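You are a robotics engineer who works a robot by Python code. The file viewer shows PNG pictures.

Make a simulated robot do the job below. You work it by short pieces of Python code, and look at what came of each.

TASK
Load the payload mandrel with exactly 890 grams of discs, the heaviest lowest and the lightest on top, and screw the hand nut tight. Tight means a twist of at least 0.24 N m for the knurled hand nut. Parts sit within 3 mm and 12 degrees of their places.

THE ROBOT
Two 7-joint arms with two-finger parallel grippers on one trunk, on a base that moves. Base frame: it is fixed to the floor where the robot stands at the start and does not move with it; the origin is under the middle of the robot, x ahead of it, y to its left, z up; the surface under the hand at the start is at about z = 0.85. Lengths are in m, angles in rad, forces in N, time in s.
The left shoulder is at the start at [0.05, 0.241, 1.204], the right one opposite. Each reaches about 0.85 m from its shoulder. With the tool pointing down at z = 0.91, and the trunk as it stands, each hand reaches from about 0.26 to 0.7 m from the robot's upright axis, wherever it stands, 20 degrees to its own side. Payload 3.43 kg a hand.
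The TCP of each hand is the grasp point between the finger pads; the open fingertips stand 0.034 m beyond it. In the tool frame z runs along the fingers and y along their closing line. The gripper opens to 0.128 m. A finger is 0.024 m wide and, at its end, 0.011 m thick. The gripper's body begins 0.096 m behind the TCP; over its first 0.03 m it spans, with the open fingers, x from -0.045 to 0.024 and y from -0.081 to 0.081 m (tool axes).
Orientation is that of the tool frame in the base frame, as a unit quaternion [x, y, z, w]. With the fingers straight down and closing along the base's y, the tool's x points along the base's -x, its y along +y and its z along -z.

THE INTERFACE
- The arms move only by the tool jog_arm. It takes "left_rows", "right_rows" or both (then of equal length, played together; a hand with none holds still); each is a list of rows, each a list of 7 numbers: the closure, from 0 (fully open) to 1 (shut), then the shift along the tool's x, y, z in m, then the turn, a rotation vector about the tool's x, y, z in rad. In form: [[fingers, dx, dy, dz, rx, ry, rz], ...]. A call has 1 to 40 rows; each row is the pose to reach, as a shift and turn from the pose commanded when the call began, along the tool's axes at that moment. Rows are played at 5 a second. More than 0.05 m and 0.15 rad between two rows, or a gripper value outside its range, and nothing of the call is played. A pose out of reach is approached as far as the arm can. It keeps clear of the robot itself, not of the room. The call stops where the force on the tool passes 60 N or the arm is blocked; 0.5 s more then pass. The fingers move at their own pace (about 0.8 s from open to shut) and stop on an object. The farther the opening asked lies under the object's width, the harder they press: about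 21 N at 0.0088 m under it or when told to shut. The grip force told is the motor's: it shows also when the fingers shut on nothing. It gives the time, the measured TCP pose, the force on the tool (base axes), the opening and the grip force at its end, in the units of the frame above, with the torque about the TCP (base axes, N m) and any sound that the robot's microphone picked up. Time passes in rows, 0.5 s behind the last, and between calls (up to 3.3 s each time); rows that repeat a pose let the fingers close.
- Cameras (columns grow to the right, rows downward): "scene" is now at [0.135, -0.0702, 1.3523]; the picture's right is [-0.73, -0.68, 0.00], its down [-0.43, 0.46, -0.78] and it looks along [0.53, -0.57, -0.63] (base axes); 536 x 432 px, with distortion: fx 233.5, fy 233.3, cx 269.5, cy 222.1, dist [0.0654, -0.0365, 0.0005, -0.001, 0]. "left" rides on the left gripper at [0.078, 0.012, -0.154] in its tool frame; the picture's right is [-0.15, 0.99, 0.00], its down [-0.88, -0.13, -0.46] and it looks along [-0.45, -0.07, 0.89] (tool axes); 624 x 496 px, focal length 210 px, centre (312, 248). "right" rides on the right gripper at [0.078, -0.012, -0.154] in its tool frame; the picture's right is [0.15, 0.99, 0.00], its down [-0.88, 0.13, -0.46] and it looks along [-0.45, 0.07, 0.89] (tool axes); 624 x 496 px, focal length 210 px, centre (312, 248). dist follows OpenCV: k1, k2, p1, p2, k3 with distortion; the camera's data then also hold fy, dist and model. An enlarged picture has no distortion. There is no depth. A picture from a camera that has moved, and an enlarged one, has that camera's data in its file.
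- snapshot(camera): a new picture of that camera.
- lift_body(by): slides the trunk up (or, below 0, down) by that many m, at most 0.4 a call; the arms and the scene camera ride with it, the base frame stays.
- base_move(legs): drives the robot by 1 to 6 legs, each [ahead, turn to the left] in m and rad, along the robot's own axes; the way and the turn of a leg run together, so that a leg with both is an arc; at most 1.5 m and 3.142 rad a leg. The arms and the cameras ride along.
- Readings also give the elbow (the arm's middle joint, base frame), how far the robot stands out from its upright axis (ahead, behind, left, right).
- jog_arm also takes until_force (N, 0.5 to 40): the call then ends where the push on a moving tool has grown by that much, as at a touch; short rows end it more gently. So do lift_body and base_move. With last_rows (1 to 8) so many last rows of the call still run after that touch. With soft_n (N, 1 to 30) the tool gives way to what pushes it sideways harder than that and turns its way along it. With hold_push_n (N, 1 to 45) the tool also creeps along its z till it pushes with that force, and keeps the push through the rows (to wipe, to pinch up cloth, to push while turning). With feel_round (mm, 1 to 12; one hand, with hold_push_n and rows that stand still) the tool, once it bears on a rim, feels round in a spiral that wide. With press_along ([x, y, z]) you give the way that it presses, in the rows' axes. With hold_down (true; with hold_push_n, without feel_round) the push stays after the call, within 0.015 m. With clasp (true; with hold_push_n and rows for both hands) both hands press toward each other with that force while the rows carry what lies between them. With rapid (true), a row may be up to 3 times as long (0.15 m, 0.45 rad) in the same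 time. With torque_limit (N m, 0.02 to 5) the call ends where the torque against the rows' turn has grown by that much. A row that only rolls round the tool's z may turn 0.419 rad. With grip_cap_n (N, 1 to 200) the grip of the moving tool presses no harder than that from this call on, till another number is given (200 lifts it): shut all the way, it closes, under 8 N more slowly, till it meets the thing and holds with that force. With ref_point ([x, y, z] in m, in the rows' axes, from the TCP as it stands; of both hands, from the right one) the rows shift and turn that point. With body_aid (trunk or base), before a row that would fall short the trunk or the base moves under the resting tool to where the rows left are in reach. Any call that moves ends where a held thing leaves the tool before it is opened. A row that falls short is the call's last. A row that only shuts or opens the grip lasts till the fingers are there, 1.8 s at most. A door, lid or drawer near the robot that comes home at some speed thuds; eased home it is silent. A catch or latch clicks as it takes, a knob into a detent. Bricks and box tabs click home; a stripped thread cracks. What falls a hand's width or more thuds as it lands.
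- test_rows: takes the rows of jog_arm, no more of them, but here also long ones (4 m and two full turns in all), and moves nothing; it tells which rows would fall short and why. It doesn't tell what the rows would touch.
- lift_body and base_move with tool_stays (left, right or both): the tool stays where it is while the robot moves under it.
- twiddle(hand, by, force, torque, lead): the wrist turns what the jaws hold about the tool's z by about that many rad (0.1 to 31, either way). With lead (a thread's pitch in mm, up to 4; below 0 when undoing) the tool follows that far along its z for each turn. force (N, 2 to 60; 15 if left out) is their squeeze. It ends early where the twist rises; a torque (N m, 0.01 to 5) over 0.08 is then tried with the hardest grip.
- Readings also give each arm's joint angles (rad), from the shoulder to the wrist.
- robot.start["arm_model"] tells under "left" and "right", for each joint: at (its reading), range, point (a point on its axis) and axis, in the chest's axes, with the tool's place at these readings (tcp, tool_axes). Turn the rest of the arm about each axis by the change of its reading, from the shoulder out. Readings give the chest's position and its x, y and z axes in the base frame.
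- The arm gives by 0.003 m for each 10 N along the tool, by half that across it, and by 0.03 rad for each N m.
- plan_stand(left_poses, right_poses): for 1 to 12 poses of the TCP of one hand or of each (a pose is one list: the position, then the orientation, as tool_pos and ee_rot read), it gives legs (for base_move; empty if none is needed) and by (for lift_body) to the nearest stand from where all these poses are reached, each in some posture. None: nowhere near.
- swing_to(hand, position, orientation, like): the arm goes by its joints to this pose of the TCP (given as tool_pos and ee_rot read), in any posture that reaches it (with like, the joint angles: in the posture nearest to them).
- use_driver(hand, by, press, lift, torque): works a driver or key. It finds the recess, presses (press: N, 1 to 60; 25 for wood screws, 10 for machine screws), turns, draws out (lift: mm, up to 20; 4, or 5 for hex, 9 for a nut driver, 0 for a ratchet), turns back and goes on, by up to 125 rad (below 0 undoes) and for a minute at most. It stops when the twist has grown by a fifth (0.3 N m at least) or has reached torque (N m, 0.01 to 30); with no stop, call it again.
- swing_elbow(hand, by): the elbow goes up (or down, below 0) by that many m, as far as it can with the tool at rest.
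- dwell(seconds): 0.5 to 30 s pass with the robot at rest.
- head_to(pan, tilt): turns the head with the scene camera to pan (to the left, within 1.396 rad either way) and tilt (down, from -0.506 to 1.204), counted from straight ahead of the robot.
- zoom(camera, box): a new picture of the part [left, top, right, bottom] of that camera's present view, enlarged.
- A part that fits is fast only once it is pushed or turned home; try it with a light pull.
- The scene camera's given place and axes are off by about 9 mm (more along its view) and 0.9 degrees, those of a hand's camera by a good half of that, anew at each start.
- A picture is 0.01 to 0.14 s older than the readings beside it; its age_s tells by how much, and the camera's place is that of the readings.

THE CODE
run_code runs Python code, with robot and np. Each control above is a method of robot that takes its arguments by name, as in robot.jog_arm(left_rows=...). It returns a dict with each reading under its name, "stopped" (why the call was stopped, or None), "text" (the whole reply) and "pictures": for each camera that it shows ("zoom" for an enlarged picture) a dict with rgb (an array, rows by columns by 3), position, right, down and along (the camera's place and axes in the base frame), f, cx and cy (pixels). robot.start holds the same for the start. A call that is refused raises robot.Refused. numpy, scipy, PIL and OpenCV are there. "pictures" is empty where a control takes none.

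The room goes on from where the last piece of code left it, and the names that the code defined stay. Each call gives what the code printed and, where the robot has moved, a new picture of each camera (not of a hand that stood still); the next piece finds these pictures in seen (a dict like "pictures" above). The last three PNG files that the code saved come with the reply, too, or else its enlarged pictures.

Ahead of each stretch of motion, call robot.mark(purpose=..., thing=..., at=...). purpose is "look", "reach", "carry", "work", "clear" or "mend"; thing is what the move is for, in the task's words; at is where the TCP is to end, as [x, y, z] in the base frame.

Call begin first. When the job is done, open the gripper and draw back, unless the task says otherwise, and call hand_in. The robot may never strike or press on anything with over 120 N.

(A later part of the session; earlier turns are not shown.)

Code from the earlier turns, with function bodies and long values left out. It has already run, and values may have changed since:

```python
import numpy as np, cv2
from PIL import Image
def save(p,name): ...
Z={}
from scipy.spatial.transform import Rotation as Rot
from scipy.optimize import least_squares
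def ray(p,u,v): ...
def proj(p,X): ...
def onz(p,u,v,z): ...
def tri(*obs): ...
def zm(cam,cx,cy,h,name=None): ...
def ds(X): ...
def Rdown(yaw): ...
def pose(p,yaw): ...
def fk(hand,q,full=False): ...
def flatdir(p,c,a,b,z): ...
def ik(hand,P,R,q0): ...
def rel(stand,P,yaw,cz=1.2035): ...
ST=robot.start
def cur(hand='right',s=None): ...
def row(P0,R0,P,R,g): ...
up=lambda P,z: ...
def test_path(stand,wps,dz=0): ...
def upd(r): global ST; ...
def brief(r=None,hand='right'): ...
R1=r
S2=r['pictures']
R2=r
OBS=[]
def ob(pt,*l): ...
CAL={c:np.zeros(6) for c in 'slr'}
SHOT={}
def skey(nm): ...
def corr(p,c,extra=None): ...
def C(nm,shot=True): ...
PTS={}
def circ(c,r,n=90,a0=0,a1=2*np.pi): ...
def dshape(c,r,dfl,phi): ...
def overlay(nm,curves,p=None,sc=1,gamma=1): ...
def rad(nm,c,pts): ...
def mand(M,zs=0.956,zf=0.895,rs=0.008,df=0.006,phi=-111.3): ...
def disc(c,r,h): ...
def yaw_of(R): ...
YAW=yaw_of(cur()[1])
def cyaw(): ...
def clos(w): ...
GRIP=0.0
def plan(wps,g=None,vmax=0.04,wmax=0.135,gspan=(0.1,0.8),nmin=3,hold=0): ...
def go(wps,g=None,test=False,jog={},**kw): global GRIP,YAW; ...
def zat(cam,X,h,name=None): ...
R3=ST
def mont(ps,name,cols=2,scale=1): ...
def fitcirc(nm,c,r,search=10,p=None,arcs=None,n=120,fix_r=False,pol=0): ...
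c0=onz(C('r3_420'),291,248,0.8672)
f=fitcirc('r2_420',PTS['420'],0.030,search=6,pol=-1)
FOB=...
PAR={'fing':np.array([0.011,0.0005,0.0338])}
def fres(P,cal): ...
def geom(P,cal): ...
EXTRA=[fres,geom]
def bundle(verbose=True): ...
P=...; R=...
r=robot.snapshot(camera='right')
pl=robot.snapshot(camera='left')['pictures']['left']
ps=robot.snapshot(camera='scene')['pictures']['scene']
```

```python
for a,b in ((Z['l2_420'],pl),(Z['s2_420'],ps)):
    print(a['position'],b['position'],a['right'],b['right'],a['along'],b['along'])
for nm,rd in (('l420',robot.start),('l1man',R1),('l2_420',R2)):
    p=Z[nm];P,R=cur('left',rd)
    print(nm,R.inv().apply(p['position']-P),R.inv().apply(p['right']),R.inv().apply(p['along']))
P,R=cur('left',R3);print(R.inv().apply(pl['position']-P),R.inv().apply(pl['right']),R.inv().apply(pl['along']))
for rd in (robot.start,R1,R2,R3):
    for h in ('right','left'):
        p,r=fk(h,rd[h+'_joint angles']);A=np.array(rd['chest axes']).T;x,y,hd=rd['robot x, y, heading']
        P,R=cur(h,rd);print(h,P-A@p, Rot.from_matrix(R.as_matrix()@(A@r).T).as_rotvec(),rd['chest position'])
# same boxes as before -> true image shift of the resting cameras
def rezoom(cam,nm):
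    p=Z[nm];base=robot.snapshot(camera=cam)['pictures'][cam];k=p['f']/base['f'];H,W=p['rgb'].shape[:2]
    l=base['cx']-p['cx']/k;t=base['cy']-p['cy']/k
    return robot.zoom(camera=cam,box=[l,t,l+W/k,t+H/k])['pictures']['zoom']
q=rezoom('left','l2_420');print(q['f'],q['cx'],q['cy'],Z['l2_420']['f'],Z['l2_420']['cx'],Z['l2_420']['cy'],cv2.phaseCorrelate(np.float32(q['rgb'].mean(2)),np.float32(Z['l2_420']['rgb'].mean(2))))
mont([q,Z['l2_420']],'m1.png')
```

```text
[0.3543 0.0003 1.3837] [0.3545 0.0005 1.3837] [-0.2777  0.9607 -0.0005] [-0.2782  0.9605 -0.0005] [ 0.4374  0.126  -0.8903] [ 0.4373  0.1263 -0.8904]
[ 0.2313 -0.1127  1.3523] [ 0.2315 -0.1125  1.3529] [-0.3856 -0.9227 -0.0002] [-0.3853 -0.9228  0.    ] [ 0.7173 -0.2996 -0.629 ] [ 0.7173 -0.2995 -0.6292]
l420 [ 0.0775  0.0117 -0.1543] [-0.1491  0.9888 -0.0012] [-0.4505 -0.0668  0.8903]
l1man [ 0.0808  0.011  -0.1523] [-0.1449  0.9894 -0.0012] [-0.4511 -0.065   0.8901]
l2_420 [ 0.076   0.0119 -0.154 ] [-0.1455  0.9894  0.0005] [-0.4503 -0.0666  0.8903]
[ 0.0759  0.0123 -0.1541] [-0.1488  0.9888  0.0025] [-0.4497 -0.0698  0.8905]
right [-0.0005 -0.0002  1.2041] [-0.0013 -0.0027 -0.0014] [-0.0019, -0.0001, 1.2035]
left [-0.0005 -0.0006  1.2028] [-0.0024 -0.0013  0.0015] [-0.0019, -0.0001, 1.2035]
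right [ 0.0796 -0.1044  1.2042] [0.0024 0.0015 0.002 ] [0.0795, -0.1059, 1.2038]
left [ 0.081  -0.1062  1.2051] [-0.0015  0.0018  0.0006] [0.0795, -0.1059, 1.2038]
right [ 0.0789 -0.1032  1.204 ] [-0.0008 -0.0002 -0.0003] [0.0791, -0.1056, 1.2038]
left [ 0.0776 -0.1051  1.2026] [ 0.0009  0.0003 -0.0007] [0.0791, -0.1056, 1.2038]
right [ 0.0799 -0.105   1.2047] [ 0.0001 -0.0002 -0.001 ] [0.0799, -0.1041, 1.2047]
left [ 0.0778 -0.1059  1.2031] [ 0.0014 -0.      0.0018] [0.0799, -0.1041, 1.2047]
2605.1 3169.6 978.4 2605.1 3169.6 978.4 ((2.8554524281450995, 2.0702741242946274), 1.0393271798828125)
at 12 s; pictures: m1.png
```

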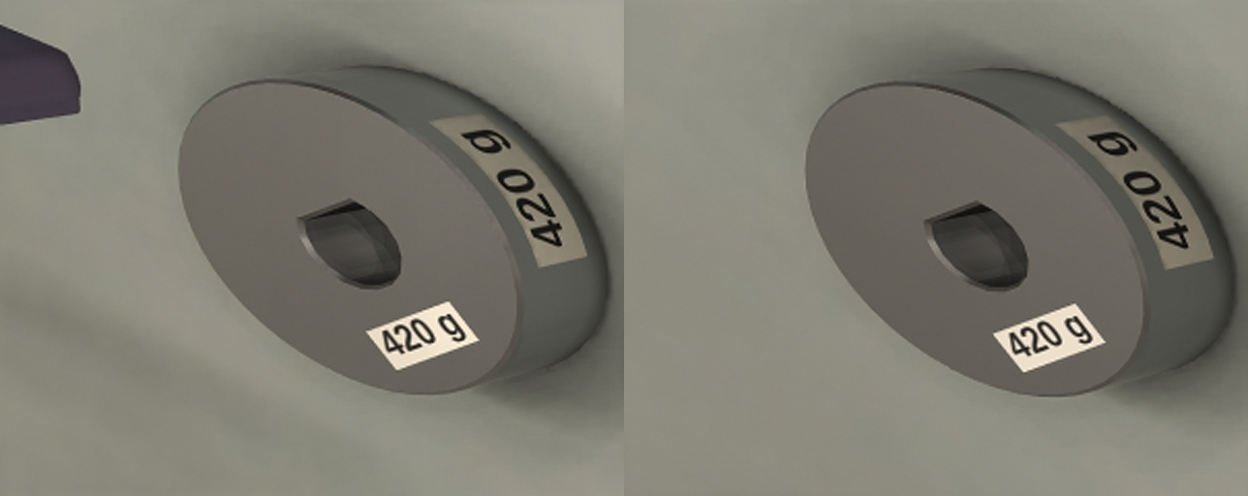

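```python
MP=np.array([0.0777,-0.0118,-0.154])
_r=np.array([0.1478,0.989,0]);_r/=np.linalg.norm(_r);_a=np.array([-0.4508,0.0674,0.890]);_a-=_r*(_a@_r);_a/=np.linalg.norm(_a)
MR=np.c_[_r,np.cross(_a,_r),_a]
def toolp(p):
    R=Rot.from_matrix(np.c_[p['right'],p['down'],p['along']]@MR.T);return p['position']-R.apply(MP),R
def cur(hand='right',s=None):
    if s is not None: return np.array(s[hand+'_tool_pos']),Rot.from_quat(s[hand+'_ee_rot'])
    return toolp(robot.snapshot(camera='right')['pictures']['right'])
def brief(r=None,hand='right'):
    r=r or ST;P,R=cur()
    print('t',r['clock'],'stop:',r['stopped'],'| P',P,'yaw %.2f'%yaw_of(R),'zaxis',R.as_matrix()[:,2].round(4),'F',r[hand+'_contact_force'],'T',r[hand+'_ft_torque'],'w',r[hand+'_gripper_width'],'g',r[hand+'_grip_force'],'q',r[hand+'_joint angles'],'read',r[hand+'_tool_pos'])
brief()
def fres(P,cal):
    a,dl,zt=P['fing'];out=[(a-0.0115)/0.001,(dl-0.0005)/0.001,(zt-0.0338)/0.0005]+list(P['moff']/0.0003)
    for nm,rd,sx,sy,u,v in FOB:
        p,R=toolp(Z[nm if nm[0]=='r' else 'r3fa']);X=p+R.apply(P['moff']+[sx*a,sy*(rd['right_gripper_width']/2+dl),zt])
        sg=Z[nm]['f']*(0.0002/0.2 if nm[0]=='r' else 0.0007/0.6)
        out+=list((proj(corr(Z[nm],cal[nm[0]]),X)[0]-[u,v])/sg)
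    return out
PAR['moff']=np.zeros(3);EXTRA=[fres,geom]
RD={'420':0.0298,'200':0.0214,'270':0.0243,'nut':0.0176}
ims=[]
for k,(pt,nm,u,v) in enumerate(OBS):
    if pt in ('420','200','270'):
        c0=onz(C(nm),u,v,PTS[pt][2]);f=fitcirc(nm,c0,RD[pt],search=6)
        print(pt,nm,(u,v),f[3].round(1),round(f[1]*1000,2),round(f[2]*1000,3));OBS[k]=(pt,nm,*f[3])
SP={'s':np.r_[[.0002]*3,[.0004]*3],'l':np.r_[[.00015]*3,[.0003]*3],'r':np.r_[[.00015]*3,[.0003]*3]}
def bundle(verbose=True):
    names=sorted({o[0] for o in OBS})+list(PAR);shots=sorted({skey(o[1]) for o in OBS})
    X0=[PTS[n] if n in PTS else PAR[n] if n in PAR else tri(*[(C(o[1]),o[2],o[3]) for o in OBS if o[0]==n])[0] for n in names]
    x0=np.r_[CAL['s'],CAL['l'],CAL['r'],np.ravel(X0),np.ravel([SHOT.get(s,np.zeros(6)) for s in shots])]
    pr={'s':np.r_[.005,.005,.008,[.009]*3],'l':np.r_[.003,.003,.004,[.005]*3],'r':np.r_[.003,.003,.004,[.005]*3]}
    def un(x):
        cal={c:x[6*i:6*i+6] for i,c in enumerate('slr')}
        P={n:x[18+3*i:21+3*i] for i,n in enumerate(names)};o=18+3*len(names)
        sh={s:x[o+6*i:o+6*i+6] for i,s in enumerate(shots)}
        return cal,P,sh
    keys=[skey(o[1]) for o in OBS]
    def f(x):
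        cal,P,sh=un(x);res=[];cache={}
        for (pt,nm,u,v),k in zip(OBS,keys):
            if nm not in cache: cache[nm]=corr(Z[nm],cal[nm[0]],sh[k])
            sg=max(1.2,Z[nm]['f']/210*0.12)
            res.append((proj(cache[nm],P[pt])[0]-[u,v])/sg)
        for c in 'slr': res.append(cal[c]/pr[c])
        for s in shots: res.append(sh[s]/SP[s[0]])
        for e in EXTRA: res.append(np.atleast_1d(e(P,cal)))
        return np.concatenate(res)
    s=least_squares(f,x0,x_scale=0.001,max_nfev=6)
    cal,P,sh=un(s.x);CAL.update(cal);PTS.update(P);SHOT.update(sh)
    cov=np.linalg.inv(s.jac.T@s.jac);sd=np.sqrt(np.diag(cov))
    if verbose:
        print('cost',2*s.cost,'n',len(s.fun)-len(x0))
        for i,c in enumerate('slr'): print(c,cal[c],'+-',sd[6*i:6*i+6])
        for i,n in enumerate(names): print(n,P[n],'+-',sd[18+3*i:21+3*i])
        for k,o in enumerate(OBS):
            e=s.fun[2*k:2*k+2]
            if np.abs(e).max()>2: print('big',o,e)
        print('shots max',np.abs(np.array(list(sh.values()))).max(0))
bundle();print(np.round(fres(PTS,CAL),1))
```

```text
t 12.2 stop: None | P [ 0.6034 -0.5076  0.9614] yaw -99.98 zaxis [-0.0016  0.002  -1.    ] F [-1.0, -0.3, -1.3] T [0.0, 0.03, -0.04] w 0.0863 g 0.0 q [0.3, 1.953, -0.696, 1.717, -1.234, 1.171, -1.08] read [0.6029, -0.5065, 0.9613]
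420 s420 (265, 198) [264.5 196.3] 30.32 0.131
420 r420 (314, 269) [313.1 272. ] 29.83 0.077
420 l420 (295, 274) [296.1 275. ] 30.27 0.079
420 r1_420 (332, 276) [331.3 276.6] 29.55 0.11
420 r2_420 (332.5, 234.5) [333.1 239.8] 29.59 0.035
420 l2_420 (352.5, 238.5) [351.8 243.9] 29.67 0.061
420 s2_420 (301, 261) [298.9 258. ] 30.27 0.073
200 s200 (273, 193) [272.4 192. ] 21.72 0.171
200 l200 (294.5, 279.5) [295.8 280.1] 21.74 0.08
200 l1_200 (295.5, 237.5) [295.  239.8] 21.05 0.097
200 r2_200 (330.5, 229) [328.4 233.6] 21.09 0.079
200 s2_200 (299.5, 247.5) [298.  245.7] 21.72 0.093
270 sB (285, 197.5) [283.4 196.7] 24.75 0.118
270 rB (278, 245) [278.1 250.5] 24.02 0.038
270 r1_270 (352.5, 276.5) [351.2 278.3] 23.98 0.053
270 s1_270 (251.5, 267.5) [250.3 265.1] 24.2 0.097
420 r3_420 (np.float64(290.9822005033284), np.float64(248.51511066542963)) [291.  248.6] 29.63 0.001
cost 73.68316728811989 n 86
s [-0.0043 -0.0059  0.0059  0.0006  0.0043  0.0082] +- [0.0011 0.0011 0.0006 0.0014 0.0015 0.0006]
l [-0.0025 -0.0027 -0.0078  0.0046  0.003  -0.0009] +- [0.0006 0.0008 0.0008 0.0012 0.0007 0.0006]
r [ 0.0002 -0.0036  0.0033  0.0035  0.0053 -0.0021] +- [0.0003 0.0004 0.0008 0.0009 0.0007 0.0007]
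200 [ 0.5439 -0.6802  0.8692] +- [0.0003 0.0005 0.001 ]
270 [ 0.2205 -0.8246  0.8693] +- [0.0004 0.0005 0.0009]
420 [ 0.6008 -0.5039  0.8693] +- [0.0003 0.0003 0.0009]
A [ 0.399  -0.6403  0.8604] +- [0.0003 0.0004 0.0009]
B [ 0.4288 -0.5642  0.8604] +- [0.0003 0.0003 0.0009]
C [ 0.5054 -0.5936  0.8605] +- [0.0004 0.0004 0.0009]
D [ 0.4756 -0.6704  0.8604] +- [0.0004 0.0004 0.0009]
nut [ 0.7315 -0.1482  0.8666] +- [0.0006 0.0004 0.0011]
top [ 0.4523 -0.6172  0.975 ] +- [0.0003 0.0003 0.0009]
fing [0.0116 0.0009 0.0338] +- [0.0001 0.0002 0.0005]
moff [ 0.0001 -0.      0.    ] +- [0.0003 0.0002 0.0003]
big ('nut', 'rnut', 323, 285) [0.1741 2.6302]
shots max [0.0001 0.0002 0.0001 0.0006 0.0004 0.0002]
[ 0.1  0.4  0.   0.4 -0.1  0.   0.4  0.3 -0.3 -0.1 -0.3  0.1 -0.3 -0.2
  0.   0.1  0.4  0.3 -0.6 -0.1 -0.6 -0. ]
at 12 s; pictures: none, as the robot has not moved
```

```python
def grasp(P,yaw,wopen,wshut,pre=[],**kw):
    global YAW,GRIP
    rows,y,g1=plan(pre+[(P,yaw)],clos(wopen),**kw)
    rows+=[rows[-1],[clos(wshut)]+rows[-1][1:],[clos(wshut)]+rows[-1][1:]]
    t=robot.test_rows(right_rows=rows)
    if 'every row is in reach' not in t['text']: print(t['text']);return
    r=upd(robot.jog_arm(right_rows=rows));YAW=y;GRIP=clos(wshut);brief(r)
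    if r['stopped']: print(r['text'])
G=np.r_[PTS['420'][:2],0.8865]
robot.mark(purpose='reach',thing='420 g disc',at=G.tolist())
grasp(G,-100,0.086,0.0,vmax=0.022)
a=zat('right',PTS['420'],48,'r4_420');b=zat('scene',PTS['420'],20,'s4')
mont([overlay('r4_420',disc(PTS['420'],0.0298,0.02)+[dshape(PTS['420'],0.0092,0.0065,-146.7)]),b],'m1.png')
```

```text
t 14.8 stop: None | P [ 0.5999 -0.5035  0.8856] yaw -100.07 zaxis [ 0.0001  0.0046 -1.    ] F [0.2, 0.7, -0.1] T [-0.03, -0.03, -0.03] w 0.0597 g 20.9 q [0.225, 1.826, -0.754, 1.698, -1.354, 1.033, -1.026] read [0.6006, -0.5029, 0.8849]
at 15 s; pictures: scene, right, m1.png
```

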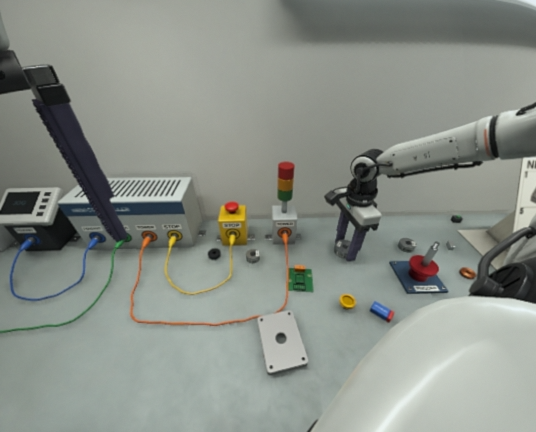

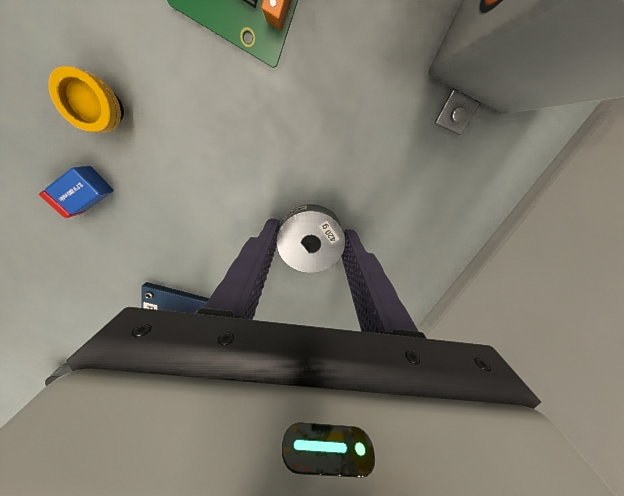

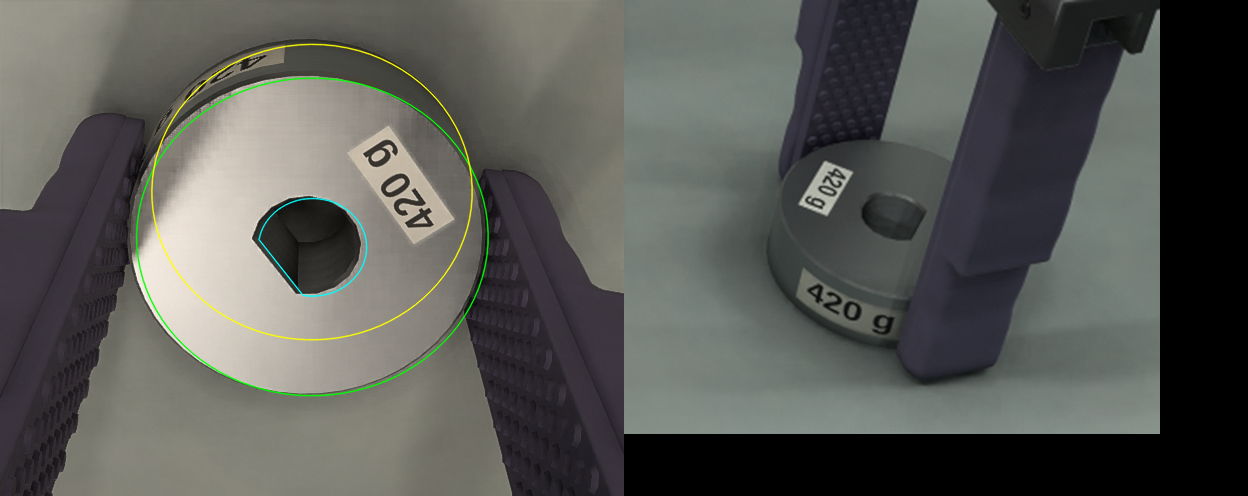

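```python
M=PTS['top'].copy()
def inhand(nm,r,ztool,search=8):
    """disc top centre in the tool frame, assuming its depth ztool"""
    p=C(nm,False);P,R=toolp(Z[nm]);c=P+R.apply([0,0,ztool])
    c,rr,res,uv=fitcirc(nm,c,r,search=search,p=p)
    return c,R.inv().apply(c-P),rr,res
print(inhand('r4_420',0.0297,0.0163))
Gp=cur()[0]
robot.mark(purpose='carry',thing='420 g disc',at=[float(M[0]),float(M[1]),0.935])
d=M[:2]-Gp[:2]
r=go([(np.r_[Gp[:2]+0.03*d,0.94],-97),(np.r_[Gp[:2]+0.45*d,1.025],-80),(np.r_[Gp[:2]+0.9*d,1.038],-66),(np.r_[M[:2],1.02],-64.7)],vmax=0.03)
P,R=cur()
a=zat('right',P-[0,0,0.016],48,'r5');b=zat('scene',M+[0,0,0.005],32,'s5')
c,t,rr,res=inhand('r5',0.0297,0.0163);print(c,t,rr,res)
mont([overlay('r5',disc(c,0.0298,0.02)+[dshape(c,0.0092,0.0065,-111.3)]),overlay('s5',mand(M,0.958,0.899))],'m1.png',scale=1.4)
```

```text
(array([ 0.5998, -0.5034,  0.8693]), array([-0.    , -0.0001,  0.0163]), np.float64(0.02973512975938995), 3.675794029610324e-05)
t 17.8 stop: None | P [ 0.4516 -0.6198  1.0203] yaw -64.54 zaxis [ 0.0016 -0.0037 -1.    ] F [-0.5, 0.8, -3.8] T [-0.06, -0.01, -0.01] w 0.0597 g 20.8 q [0.812, 2.426, -1.278, 1.89, -1.101, 1.183, -2.131] read [0.4516, -0.6178, 1.0211]
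[ 0.4517 -0.62    1.004 ] [-0.0002 -0.      0.0163] 0.02982091007190471 4.7527573763070374e-05
at 18 s; pictures: scene, right, m1.png
```

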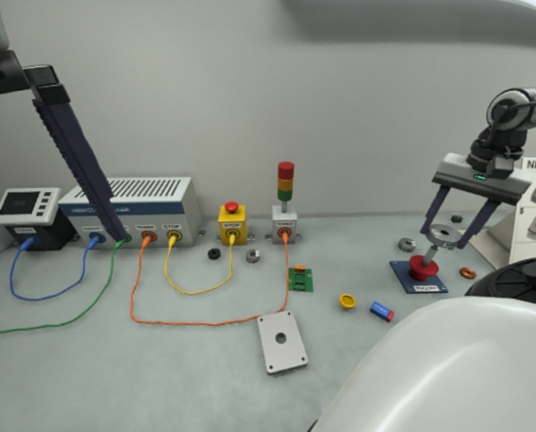

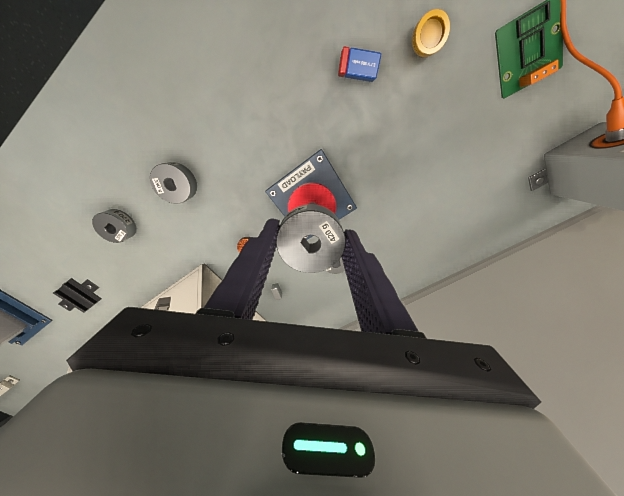

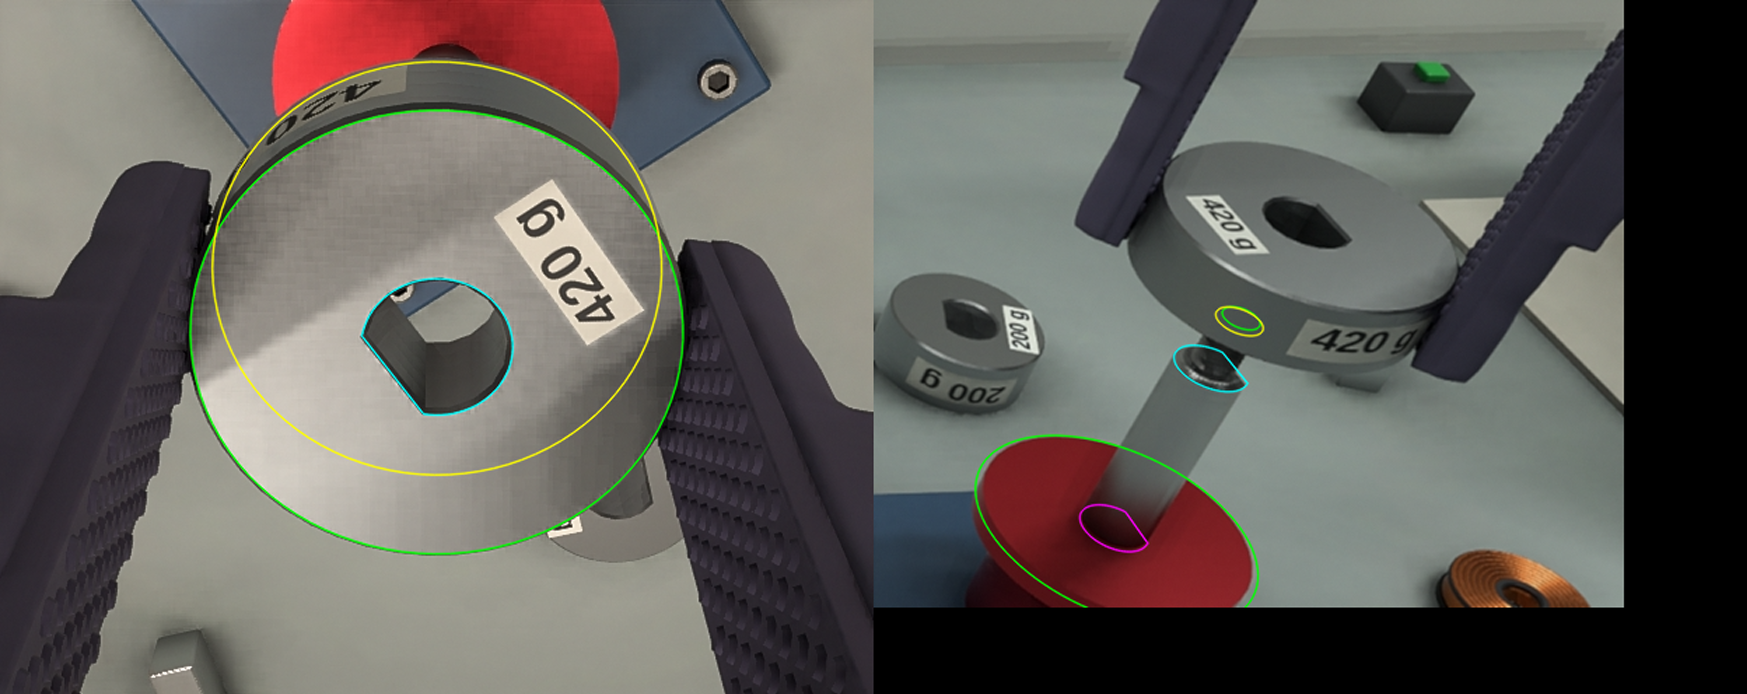

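```python
a=[zat('right',PTS[n],10,'r5'+n) for n in 'ABC']+[zat('right',PTS['270'],22,'r5_270')]
mont([overlay('r5'+n,[circ(PTS[n],0.0042),circ(PTS[n],0.0003)]) for n in 'ABC']+[overlay('r5_270',disc(PTS['270'],0.0243,0.02)+[dshape(PTS['270'],0.0092,0.0065,169.2)])],'m1.png')
def spot(nm,n,r=0.0042):
    f=fitcirc(nm,PTS[n],r,search=12,pol=-1);return f
for n in 'ABC':
    f=spot('r5'+n,n);print(n,f,(f[0]-PTS[n])*1000)
f=fitcirc('r5_270',PTS['270'],0.0243,search=6);print(f,(f[0]-PTS['270'])*1000)
```

```text
A (array([ 0.3988, -0.6411,  0.8604]), np.float64(0.0035851019197211285), 3.6610563190694455e-05, array([306.214 , 253.8001])) [-0.1942 -0.7342  0.    ]
B (array([ 0.4286, -0.5646,  0.8604]), np.float64(0.003538497486685521), 4.051666148326225e-05, array([306.8516, 251.9004])) [-0.1917 -0.4572  0.    ]
C (array([ 0.5049, -0.5945,  0.8605]), np.float64(0.0035987808830431275), 2.4773565536319667e-05, array([302.0657, 252.6556])) [-0.4374 -0.9128  0.    ]
(array([ 0.2195, -0.8244,  0.8693]), np.float64(0.024751511802223073), 5.6411934000070996e-05, array([305.1676, 242.6996])) [-0.9364  0.1944  0.    ]
at 18 s; pictures: m1.png
```

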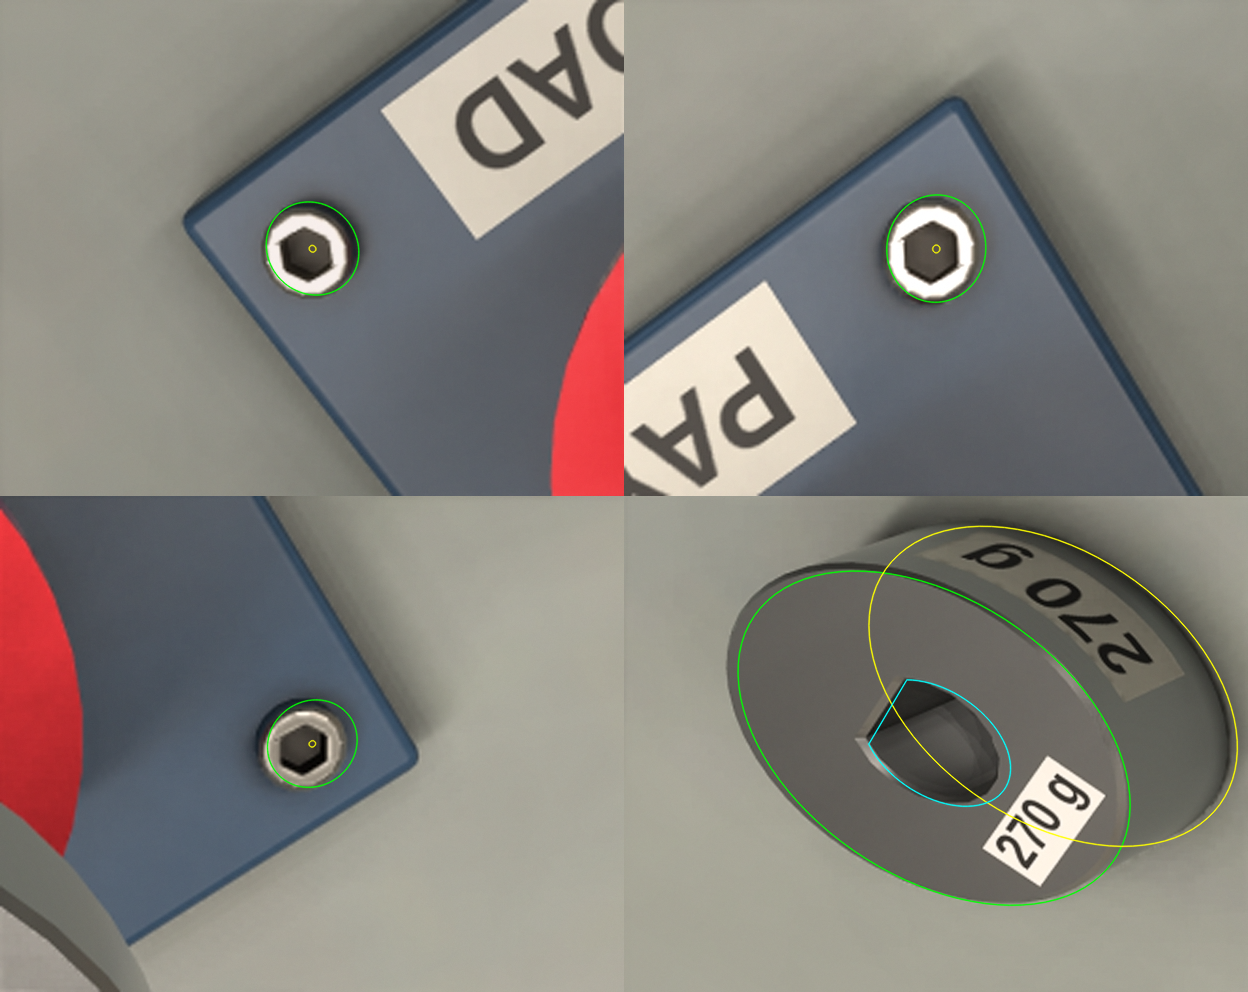

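```python
for n in 'ABC': ob(n,('r5'+n,*spot('r5'+n,n)[3]))
ob('270',('r5_270',*fitcirc('r5_270',PTS['270'],0.0243,search=6)[3]))
bundle()
M=PTS['top'].copy()
c,t,rr,res=inhand('r5',0.0297,0.0163);print(t)
def tcp_for(xy,t,yaw,z):
    return np.r_[np.array(xy[:2])-Rdown(np.radians(yaw)).apply(t)[:2],z]
r=go([(tcp_for(M,t,-64.7,1.013),-64.7),(tcp_for(M,t,-64.7,0.9975),-64.7)],vmax=0.006,jog=dict(until_force=5))
P,R=cur()
a=zat('right',P-[0,0,0.016],18,'r6');b=zat('scene',M-[0,0,0.01],25,'s6')
c=P+R.apply(t);print(c,(c-M)*1000)
mont([overlay('r6',[dshape(c,0.0092,0.0065,-111.3),circ(M,0.004)],gamma=0.6),b],'m1.png',scale=1.4)
```

```text
cost 85.82826170014023 n 94
s [-0.0047 -0.0058  0.0059  0.0007  0.0051  0.0085] +- [0.0011 0.0011 0.0006 0.0014 0.0014 0.0006]
l [-0.0029 -0.0027 -0.0079  0.0044  0.0032 -0.0007] +- [0.0005 0.0008 0.0008 0.0012 0.0007 0.0005]
r [ 0.0002 -0.0035  0.0031  0.0039  0.0054 -0.002 ] +- [0.0003 0.0004 0.0008 0.0008 0.0006 0.0006]
200 [ 0.5437 -0.6803  0.8693] +- [0.0003 0.0004 0.0009]
270 [ 0.22   -0.824   0.8697] +- [0.0003 0.0003 0.0009]
420 [ 0.6007 -0.5039  0.8695] +- [0.0002 0.0003 0.0009]
A [ 0.3989 -0.6408  0.8601] +- [0.0002 0.0003 0.0009]
B [ 0.4287 -0.5644  0.8602] +- [0.0002 0.0002 0.0009]
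C [ 0.5052 -0.5941  0.8602] +- [0.0003 0.0003 0.0009]
D [ 0.4754 -0.6707  0.8602] +- [0.0003 0.0004 0.0009]
nut [ 0.7312 -0.1484  0.8669] +- [0.0006 0.0003 0.0011]
top [ 0.4521 -0.6175  0.9748] +- [0.0002 0.0003 0.0009]
fing [0.0116 0.0009 0.0338] +- [0.0001 0.0002 0.0005]
moff [0.0001 0.     0.    ] +- [0.0003 0.0002 0.0003]
big ('nut', 'rnut', 323, 285) [-0.0045  2.8054]
shots max [0.0001 0.0002 0.0001 0.0006 0.0004 0.0001]
[-0.0002 -0.      0.0163]
t 19.4 stop: stopped in row 5 (right hand): the force on the tool changed by as much as was asked; the commanded pose now lies on the row's line, as far along as the tool got | P [ 0.4539 -0.6144  1.011 ] yaw -64.52 zaxis [ 0.0038 -0.0047 -1.    ] F [0.1, 0.5, -1.4] T [0.0, 0.03, -0.01] w 0.0597 g 20.7 q [0.806, 2.41, -1.295, 1.904, -1.117, 1.152, -2.11] read [0.4542, -0.6125, 1.01]
clock: 19.4
left_tool_pos: [0.4284, 0.0214, 1.2296]
left_ee_rot: [-0.214, 0.977, 0.001, 0.0]
left_contact_force: [-0.1, -0.6, 0.5]
left_ft_torque: [0.02, 0.01, -0.01]
left_gripper_width: 0.1281
left_grip_force: 0.1
left_joint angles: [2.152, 0.089, -1.433, 1.379, -1.019, 1.84, -1.735]
left_elbow: [0.2554, 0.2508, 1.3748]
right_tool_pos: [0.4542, -0.6125, 1.01]
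right_ee_rot: [0.533, 0.846, -0.001, 0.002]
right_contact_force: [0.1, 0.5, -1.4]
right_ft_torque: [0.0, 0.03, -0.01]
right_gripper_width: 0.0597
right_grip_force: 20.7
right_joint angles: [0.806, 2.41, -1.295, 1.904, -1.117, 1.152, -2.11]
right_elbow: [0.1749, -0.5698, 1.3599]
right joints allow a turn about the tool's z of: [5.585, -0.873]
trunk travel left (down, up): [-0.376, 0.025]
robot x, y, heading: [0.0785, -0.1043, 0.432]
stands out: [0.417, 0.28, 0.309, 0.664]
chest position: [0.0798, -0.104, 1.2046]
chest axes: [[0.9095, 0.4157, 0.0], [-0.4157, 0.9095, 0.0], [0.0, 0.0, 1.0]]
head pan, tilt: [-0.824, 0.681]
stopped in row 5 (right hand): the force on the tool changed by as much as was asked; the commanded pose now lies on the row's line, as far along as the tool got
[ 0.454  -0.6147  0.9947] [ 1.8418  2.855  19.8407]
at 19 s; pictures: scene, right, m1.png
```

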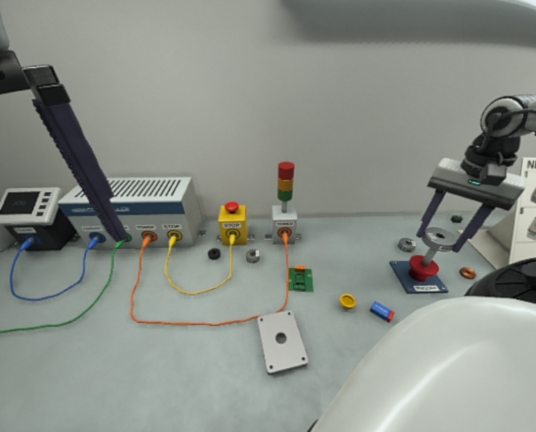

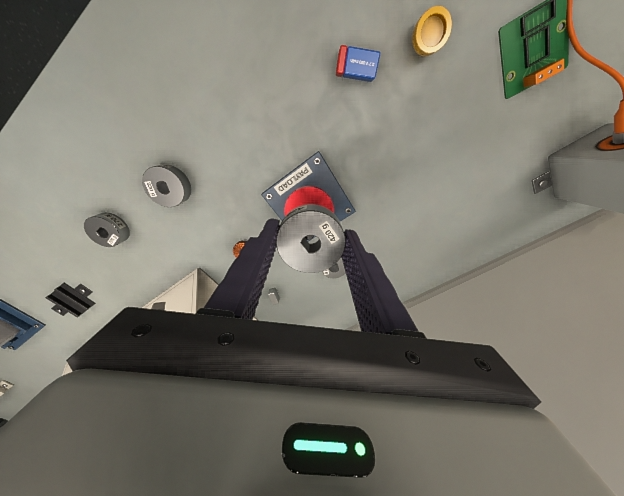

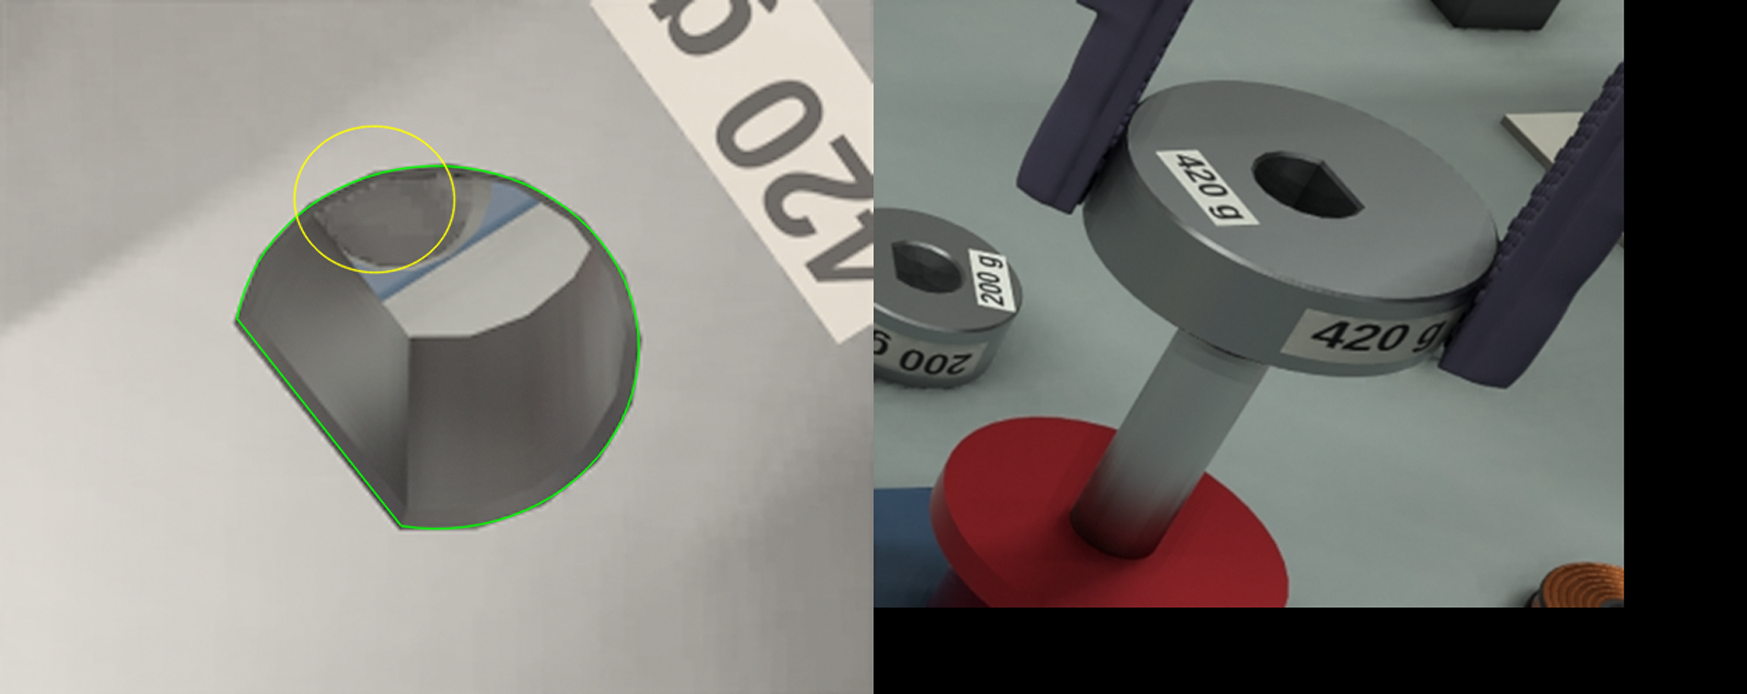

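```python
M=np.array([0.4524,-0.6171,0.9748])
def go(wps,g=None,test=False,jog={},**kw):
    global YAW,GRIP
    rows,y,g1=plan(wps,g,**kw)
    t=robot.test_rows(right_rows=rows)
    if test or 'every row is in reach' not in t['text']:
        print(len(rows),'rows;',t['text']);return None
    r=upd(robot.jog_arm(right_rows=rows,**jog));YAW=y;GRIP=g1;brief(r)
    return r
r=go([(tcp_for(M,t,-64.7,1.0115),-64.7)],vmax=0.003,hold=2)
P,R=cur()
a=zat('right',P-[0,0,0.016],18,'r7')
c=P+R.apply(t);print(c,(c-M)*1000)
mont([overlay('r7',[dshape(c,0.0092,0.0065,-111.3),circ(M,0.004)],gamma=0.6)],'m1.png',scale=1.4)
```

```text
t 20.7 stop: None | P [ 0.452  -0.6179  1.0104] yaw -65.00 zaxis [-0.0076  0.001  -1.    ] F [0.2, -1.0, -4.6] T [0.0, -0.01, 0.01] w 0.0597 g 21.0 q [0.806, 2.409, -1.299, 1.894, -1.11, 1.162, -2.114] read [0.451, -0.616, 1.0107]
[ 0.4519 -0.618   0.9941] [-0.4957 -0.9359 19.3046]
at 21 s; pictures: scene, m1.png
```

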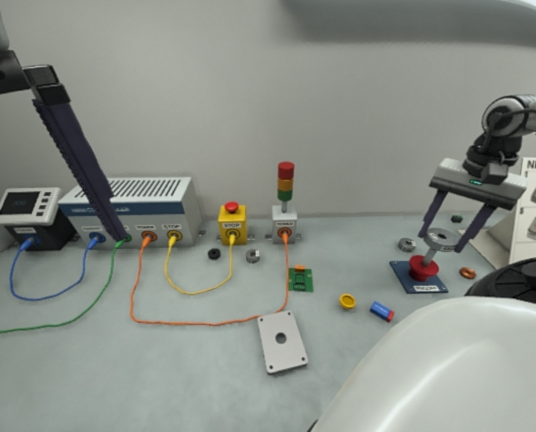

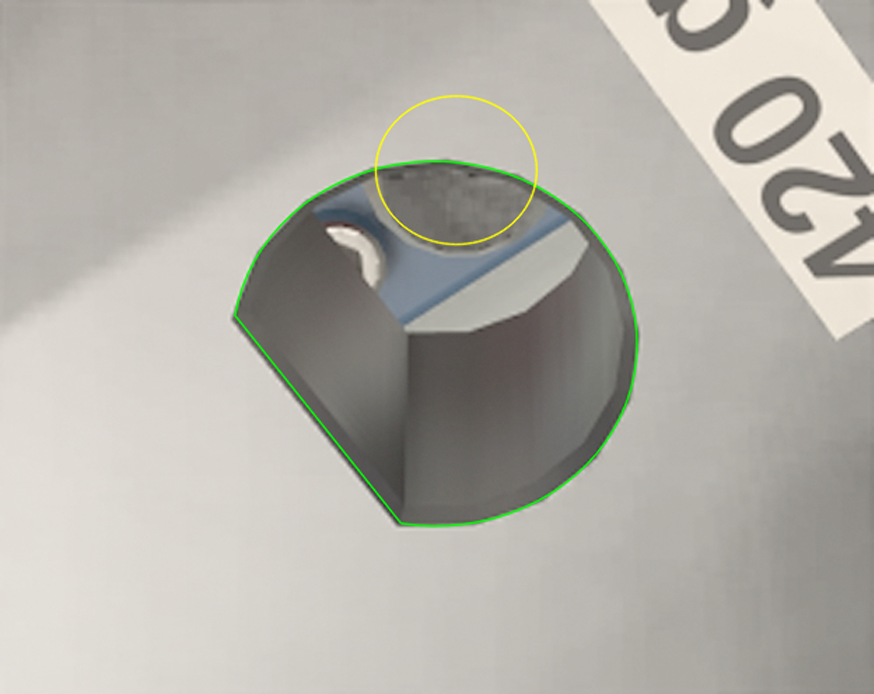

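```python
def descend(zs,dxy=(0,0),dyaw=0,tiltgain=0.5,nlat=3,**jog):
    """zs: absolute TCP heights per row"""
    global YAW
    P0,R0=cur();y0=cyaw();tilt=(Rdown(np.radians(y0)).inv()*R0).as_rotvec()
    rows=[]
    for i,z in enumerate(zs):
        a=min(1,(i+1)/nlat)
        R=Rdown(np.radians(y0+a*dyaw))*Rot.from_rotvec(tilt*(1-a*tiltgain))
        rows.append(row(P0,R0,np.r_[P0[:2]+a*np.array(dxy),z],R,GRIP))
    r=upd(robot.jog_arm(right_rows=rows,**jog));YAW=y0+dyaw;brief(r);return r
def steps(z0,*segs):
    out=[]
    for z1,st in segs:
        n=max(1,int(np.ceil(abs(z1-z0)/st-1e-6)));out+=list(np.linspace(z0,z1,n+1)[1:]);z0=z1
    return out
r=descend(steps(1.0104,(0.997,0.0045),(0.988,0.0015),(0.940,0.005),(0.932,0.0013)),dxy=(0.0003,0.0003),dyaw=0.2,until_force=7)
P,R=cur()
a=zat('right',P-[0,0,0.016],48,'r8');b=zat('scene',M-[0,0,0.04],32,'s8')
mont([a,b],'m1.png',scale=1.4)
```

```text
t 26.6 stop: stopped in row 26 (right hand): the force on the tool changed by as much as was asked; the commanded pose now lies on the row's line, as far along as the tool got | P [ 0.4523 -0.6175  0.9361] yaw -65.03 zaxis [ 0.0012 -0.0021 -1.    ] F [0.8, -0.1, -2.0] T [0.04, 0.01, -0.03] w 0.0597 g 20.9 q [0.805, 2.295, -1.477, 1.901, -1.211, 0.958, -2.063] read [0.452, -0.6169, 0.9345]
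at 27 s; pictures: scene, right, m1.png
```

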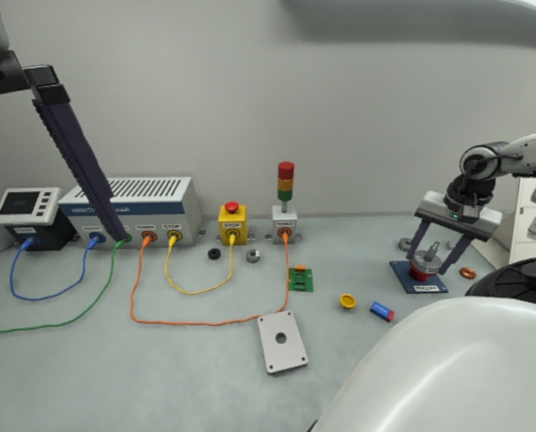

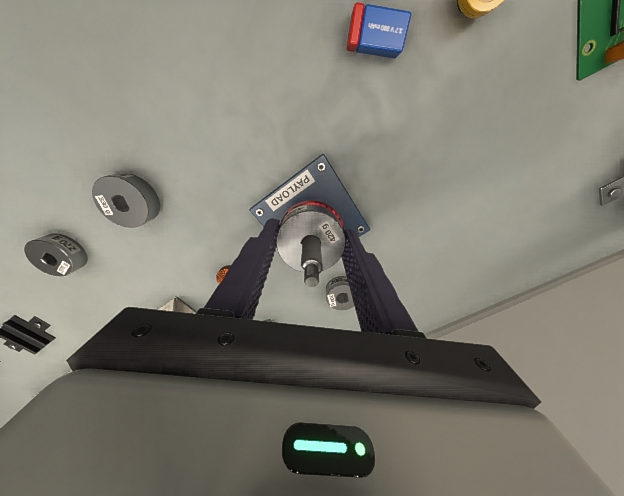

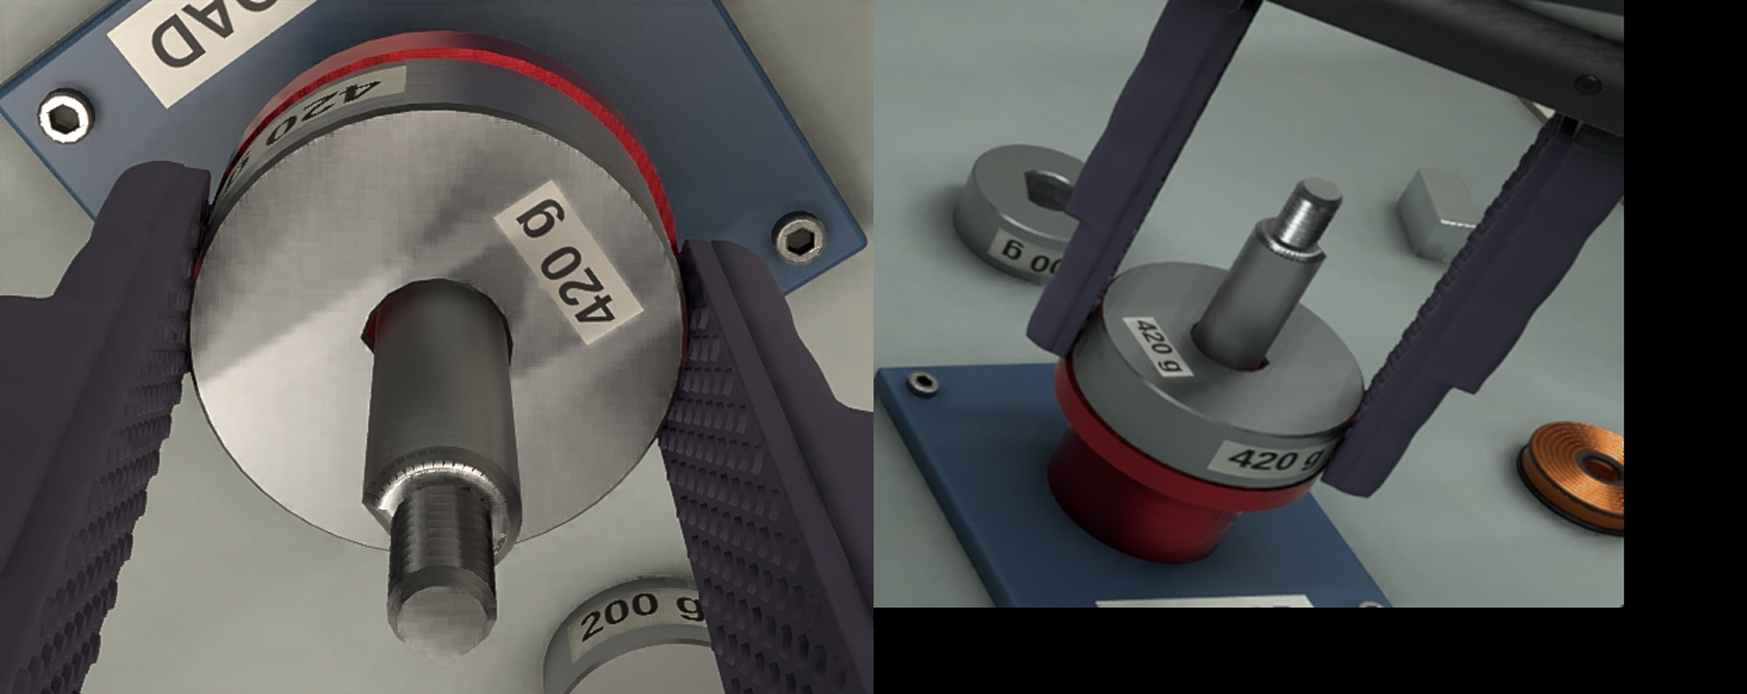

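```python
M=np.array([0.4523,-0.6175,0.9748])
def release(w):
    global GRIP
    r=upd(robot.jog_arm(right_rows=[[clos(w),0,0,0,0,0,0]]));GRIP=clos(w);return r
def go2(pre_g,wps,g=None,jog={},**kw):
    """open in the first row, then travel, in one call"""
    global YAW,GRIP
    old=GRIP;GRIP=pre_g
    rows,y,g1=plan(wps,g,**kw);rows=[[pre_g,0,0,0,0,0,0]]+rows
    t=robot.test_rows(right_rows=rows)
    if 'every row is in reach' not in t['text']:
        GRIP=old;print(len(rows),'rows;',t['text']);return None
    r=upd(robot.jog_arm(right_rows=rows,**jog));YAW=y;GRIP=g1;brief(r);return r
D=PTS['270'];d=D[:2]-M[:2]
robot.mark(purpose='reach',thing='270 g disc',at=[float(D[0]),float(D[1]),0.8865])
r=go2(clos(0.078),[(np.r_[M[:2],0.99],-65),(np.r_[M[:2]+0.08*d,1.035],-70),(np.r_[M[:2]+0.6*d,1.02],-118),(np.r_[M[:2]+0.97*d,0.955],-142),(np.r_[D[:2],0.925],-144.2)],vmax=0.035,gspan=(0.3,0.6),g=clos(0.074))
a=zat('right',D,36,'r9')
f=fitcirc('r9',D,0.0243,search=8);print(f,(f[0]-D)*1000)
mont([overlay('r9',disc(f[0],0.0243,0.02)+[dshape(f[0],0.0092,0.0065,169.2)])],'m1.png',scale=1.4)
```

```text
t 31.1 stop: None | P [ 0.2215 -0.824   0.9266] yaw -143.72 zaxis [-0.0002  0.0007 -1.    ] F [-0.4, 0.2, 0.0] T [0.02, 0.0, 0.01] w 0.0748 g 0.1 q [2.171, 2.566, -1.269, 1.236, -2.304, 1.934, -1.756] read [0.2211, -0.8207, 0.9262]
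(array([ 0.2204, -0.825 ,  0.8697]), np.float64(0.02411815517853984), 3.2479288540505913e-06, array([318.8309, 250.3849])) [ 0.418 -1.017  0.   ]
at 31 s; pictures: scene, right, m1.png
```

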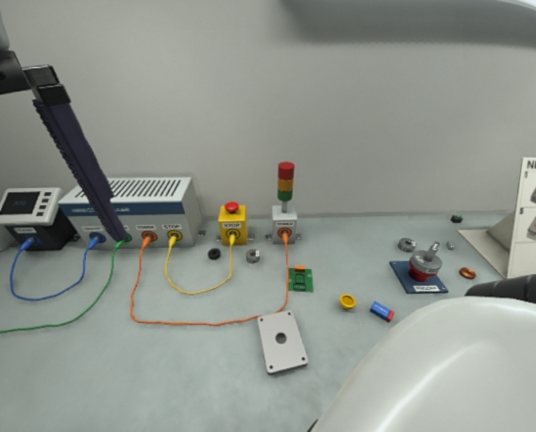

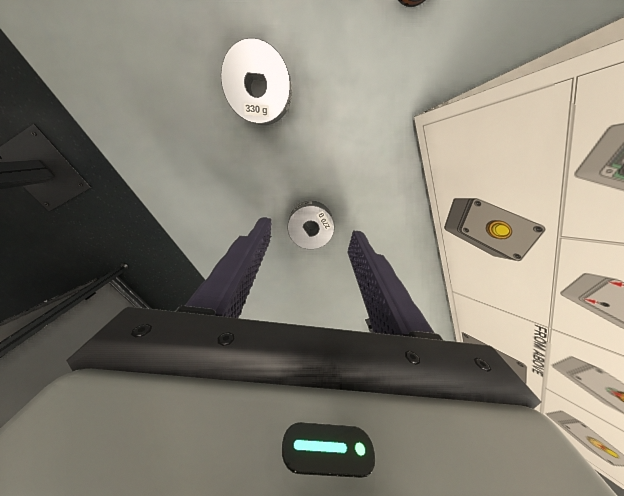

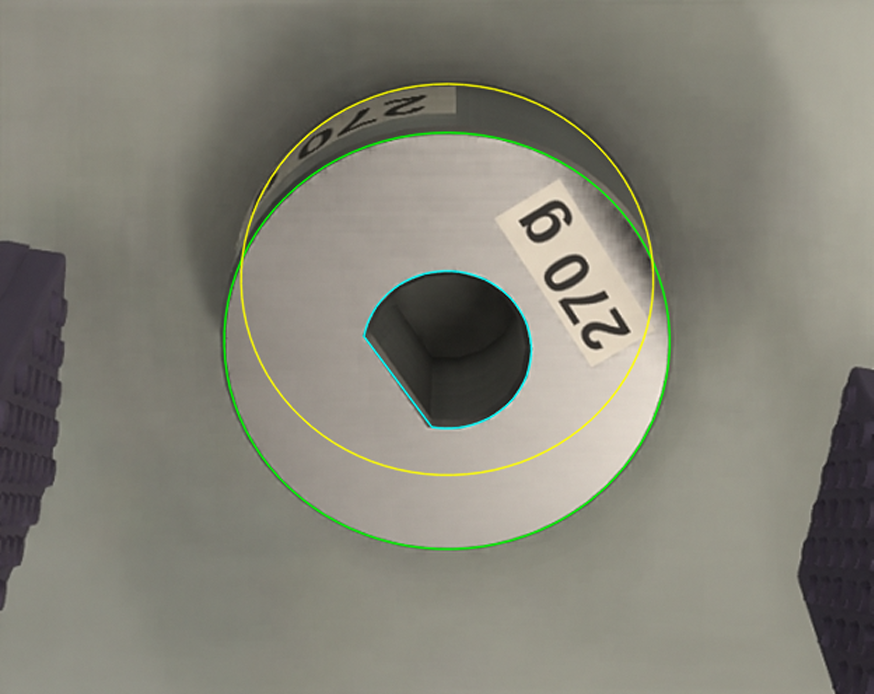

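```python
D=f[0].copy()
P,R=cur()
G=np.r_[D[:2]+0.3*(P[:2]-D[:2]),0.887]
grasp(G,-144.0,0.074,0.0,vmax=0.016)
P,R=cur();zt=P[2]-0.8697
a=zat('right',P-[0,0,zt],44,'r10')
c,t,rr,res=inhand('r10',0.0241,zt);print(c,t,rr,res)
mont([overlay('r10',disc(c,0.0241,0.02)+[dshape(c,0.0092,0.0065,169.2)])],'m1.png',scale=1.4)
```

```text
t 33.6 stop: None | P [ 0.2198 -0.8262  0.8835] yaw -144.18 zaxis [-0.0003 -0.0006 -1.    ] F [-0.1, 0.3, 1.1] T [-0.02, -0.07, -0.01] w 0.0486 g 21.3 q [2.318, 2.567, -1.262, 1.187, -2.475, 1.895, -1.843] read [0.2208, -0.8249, 0.8841]
[ 0.2211 -0.8251  0.8697] [ 0.0018 -0.0002  0.0138] 0.023985766415991976 2.2684755206902468e-05
at 34 s; pictures: scene, right, m1.png
```

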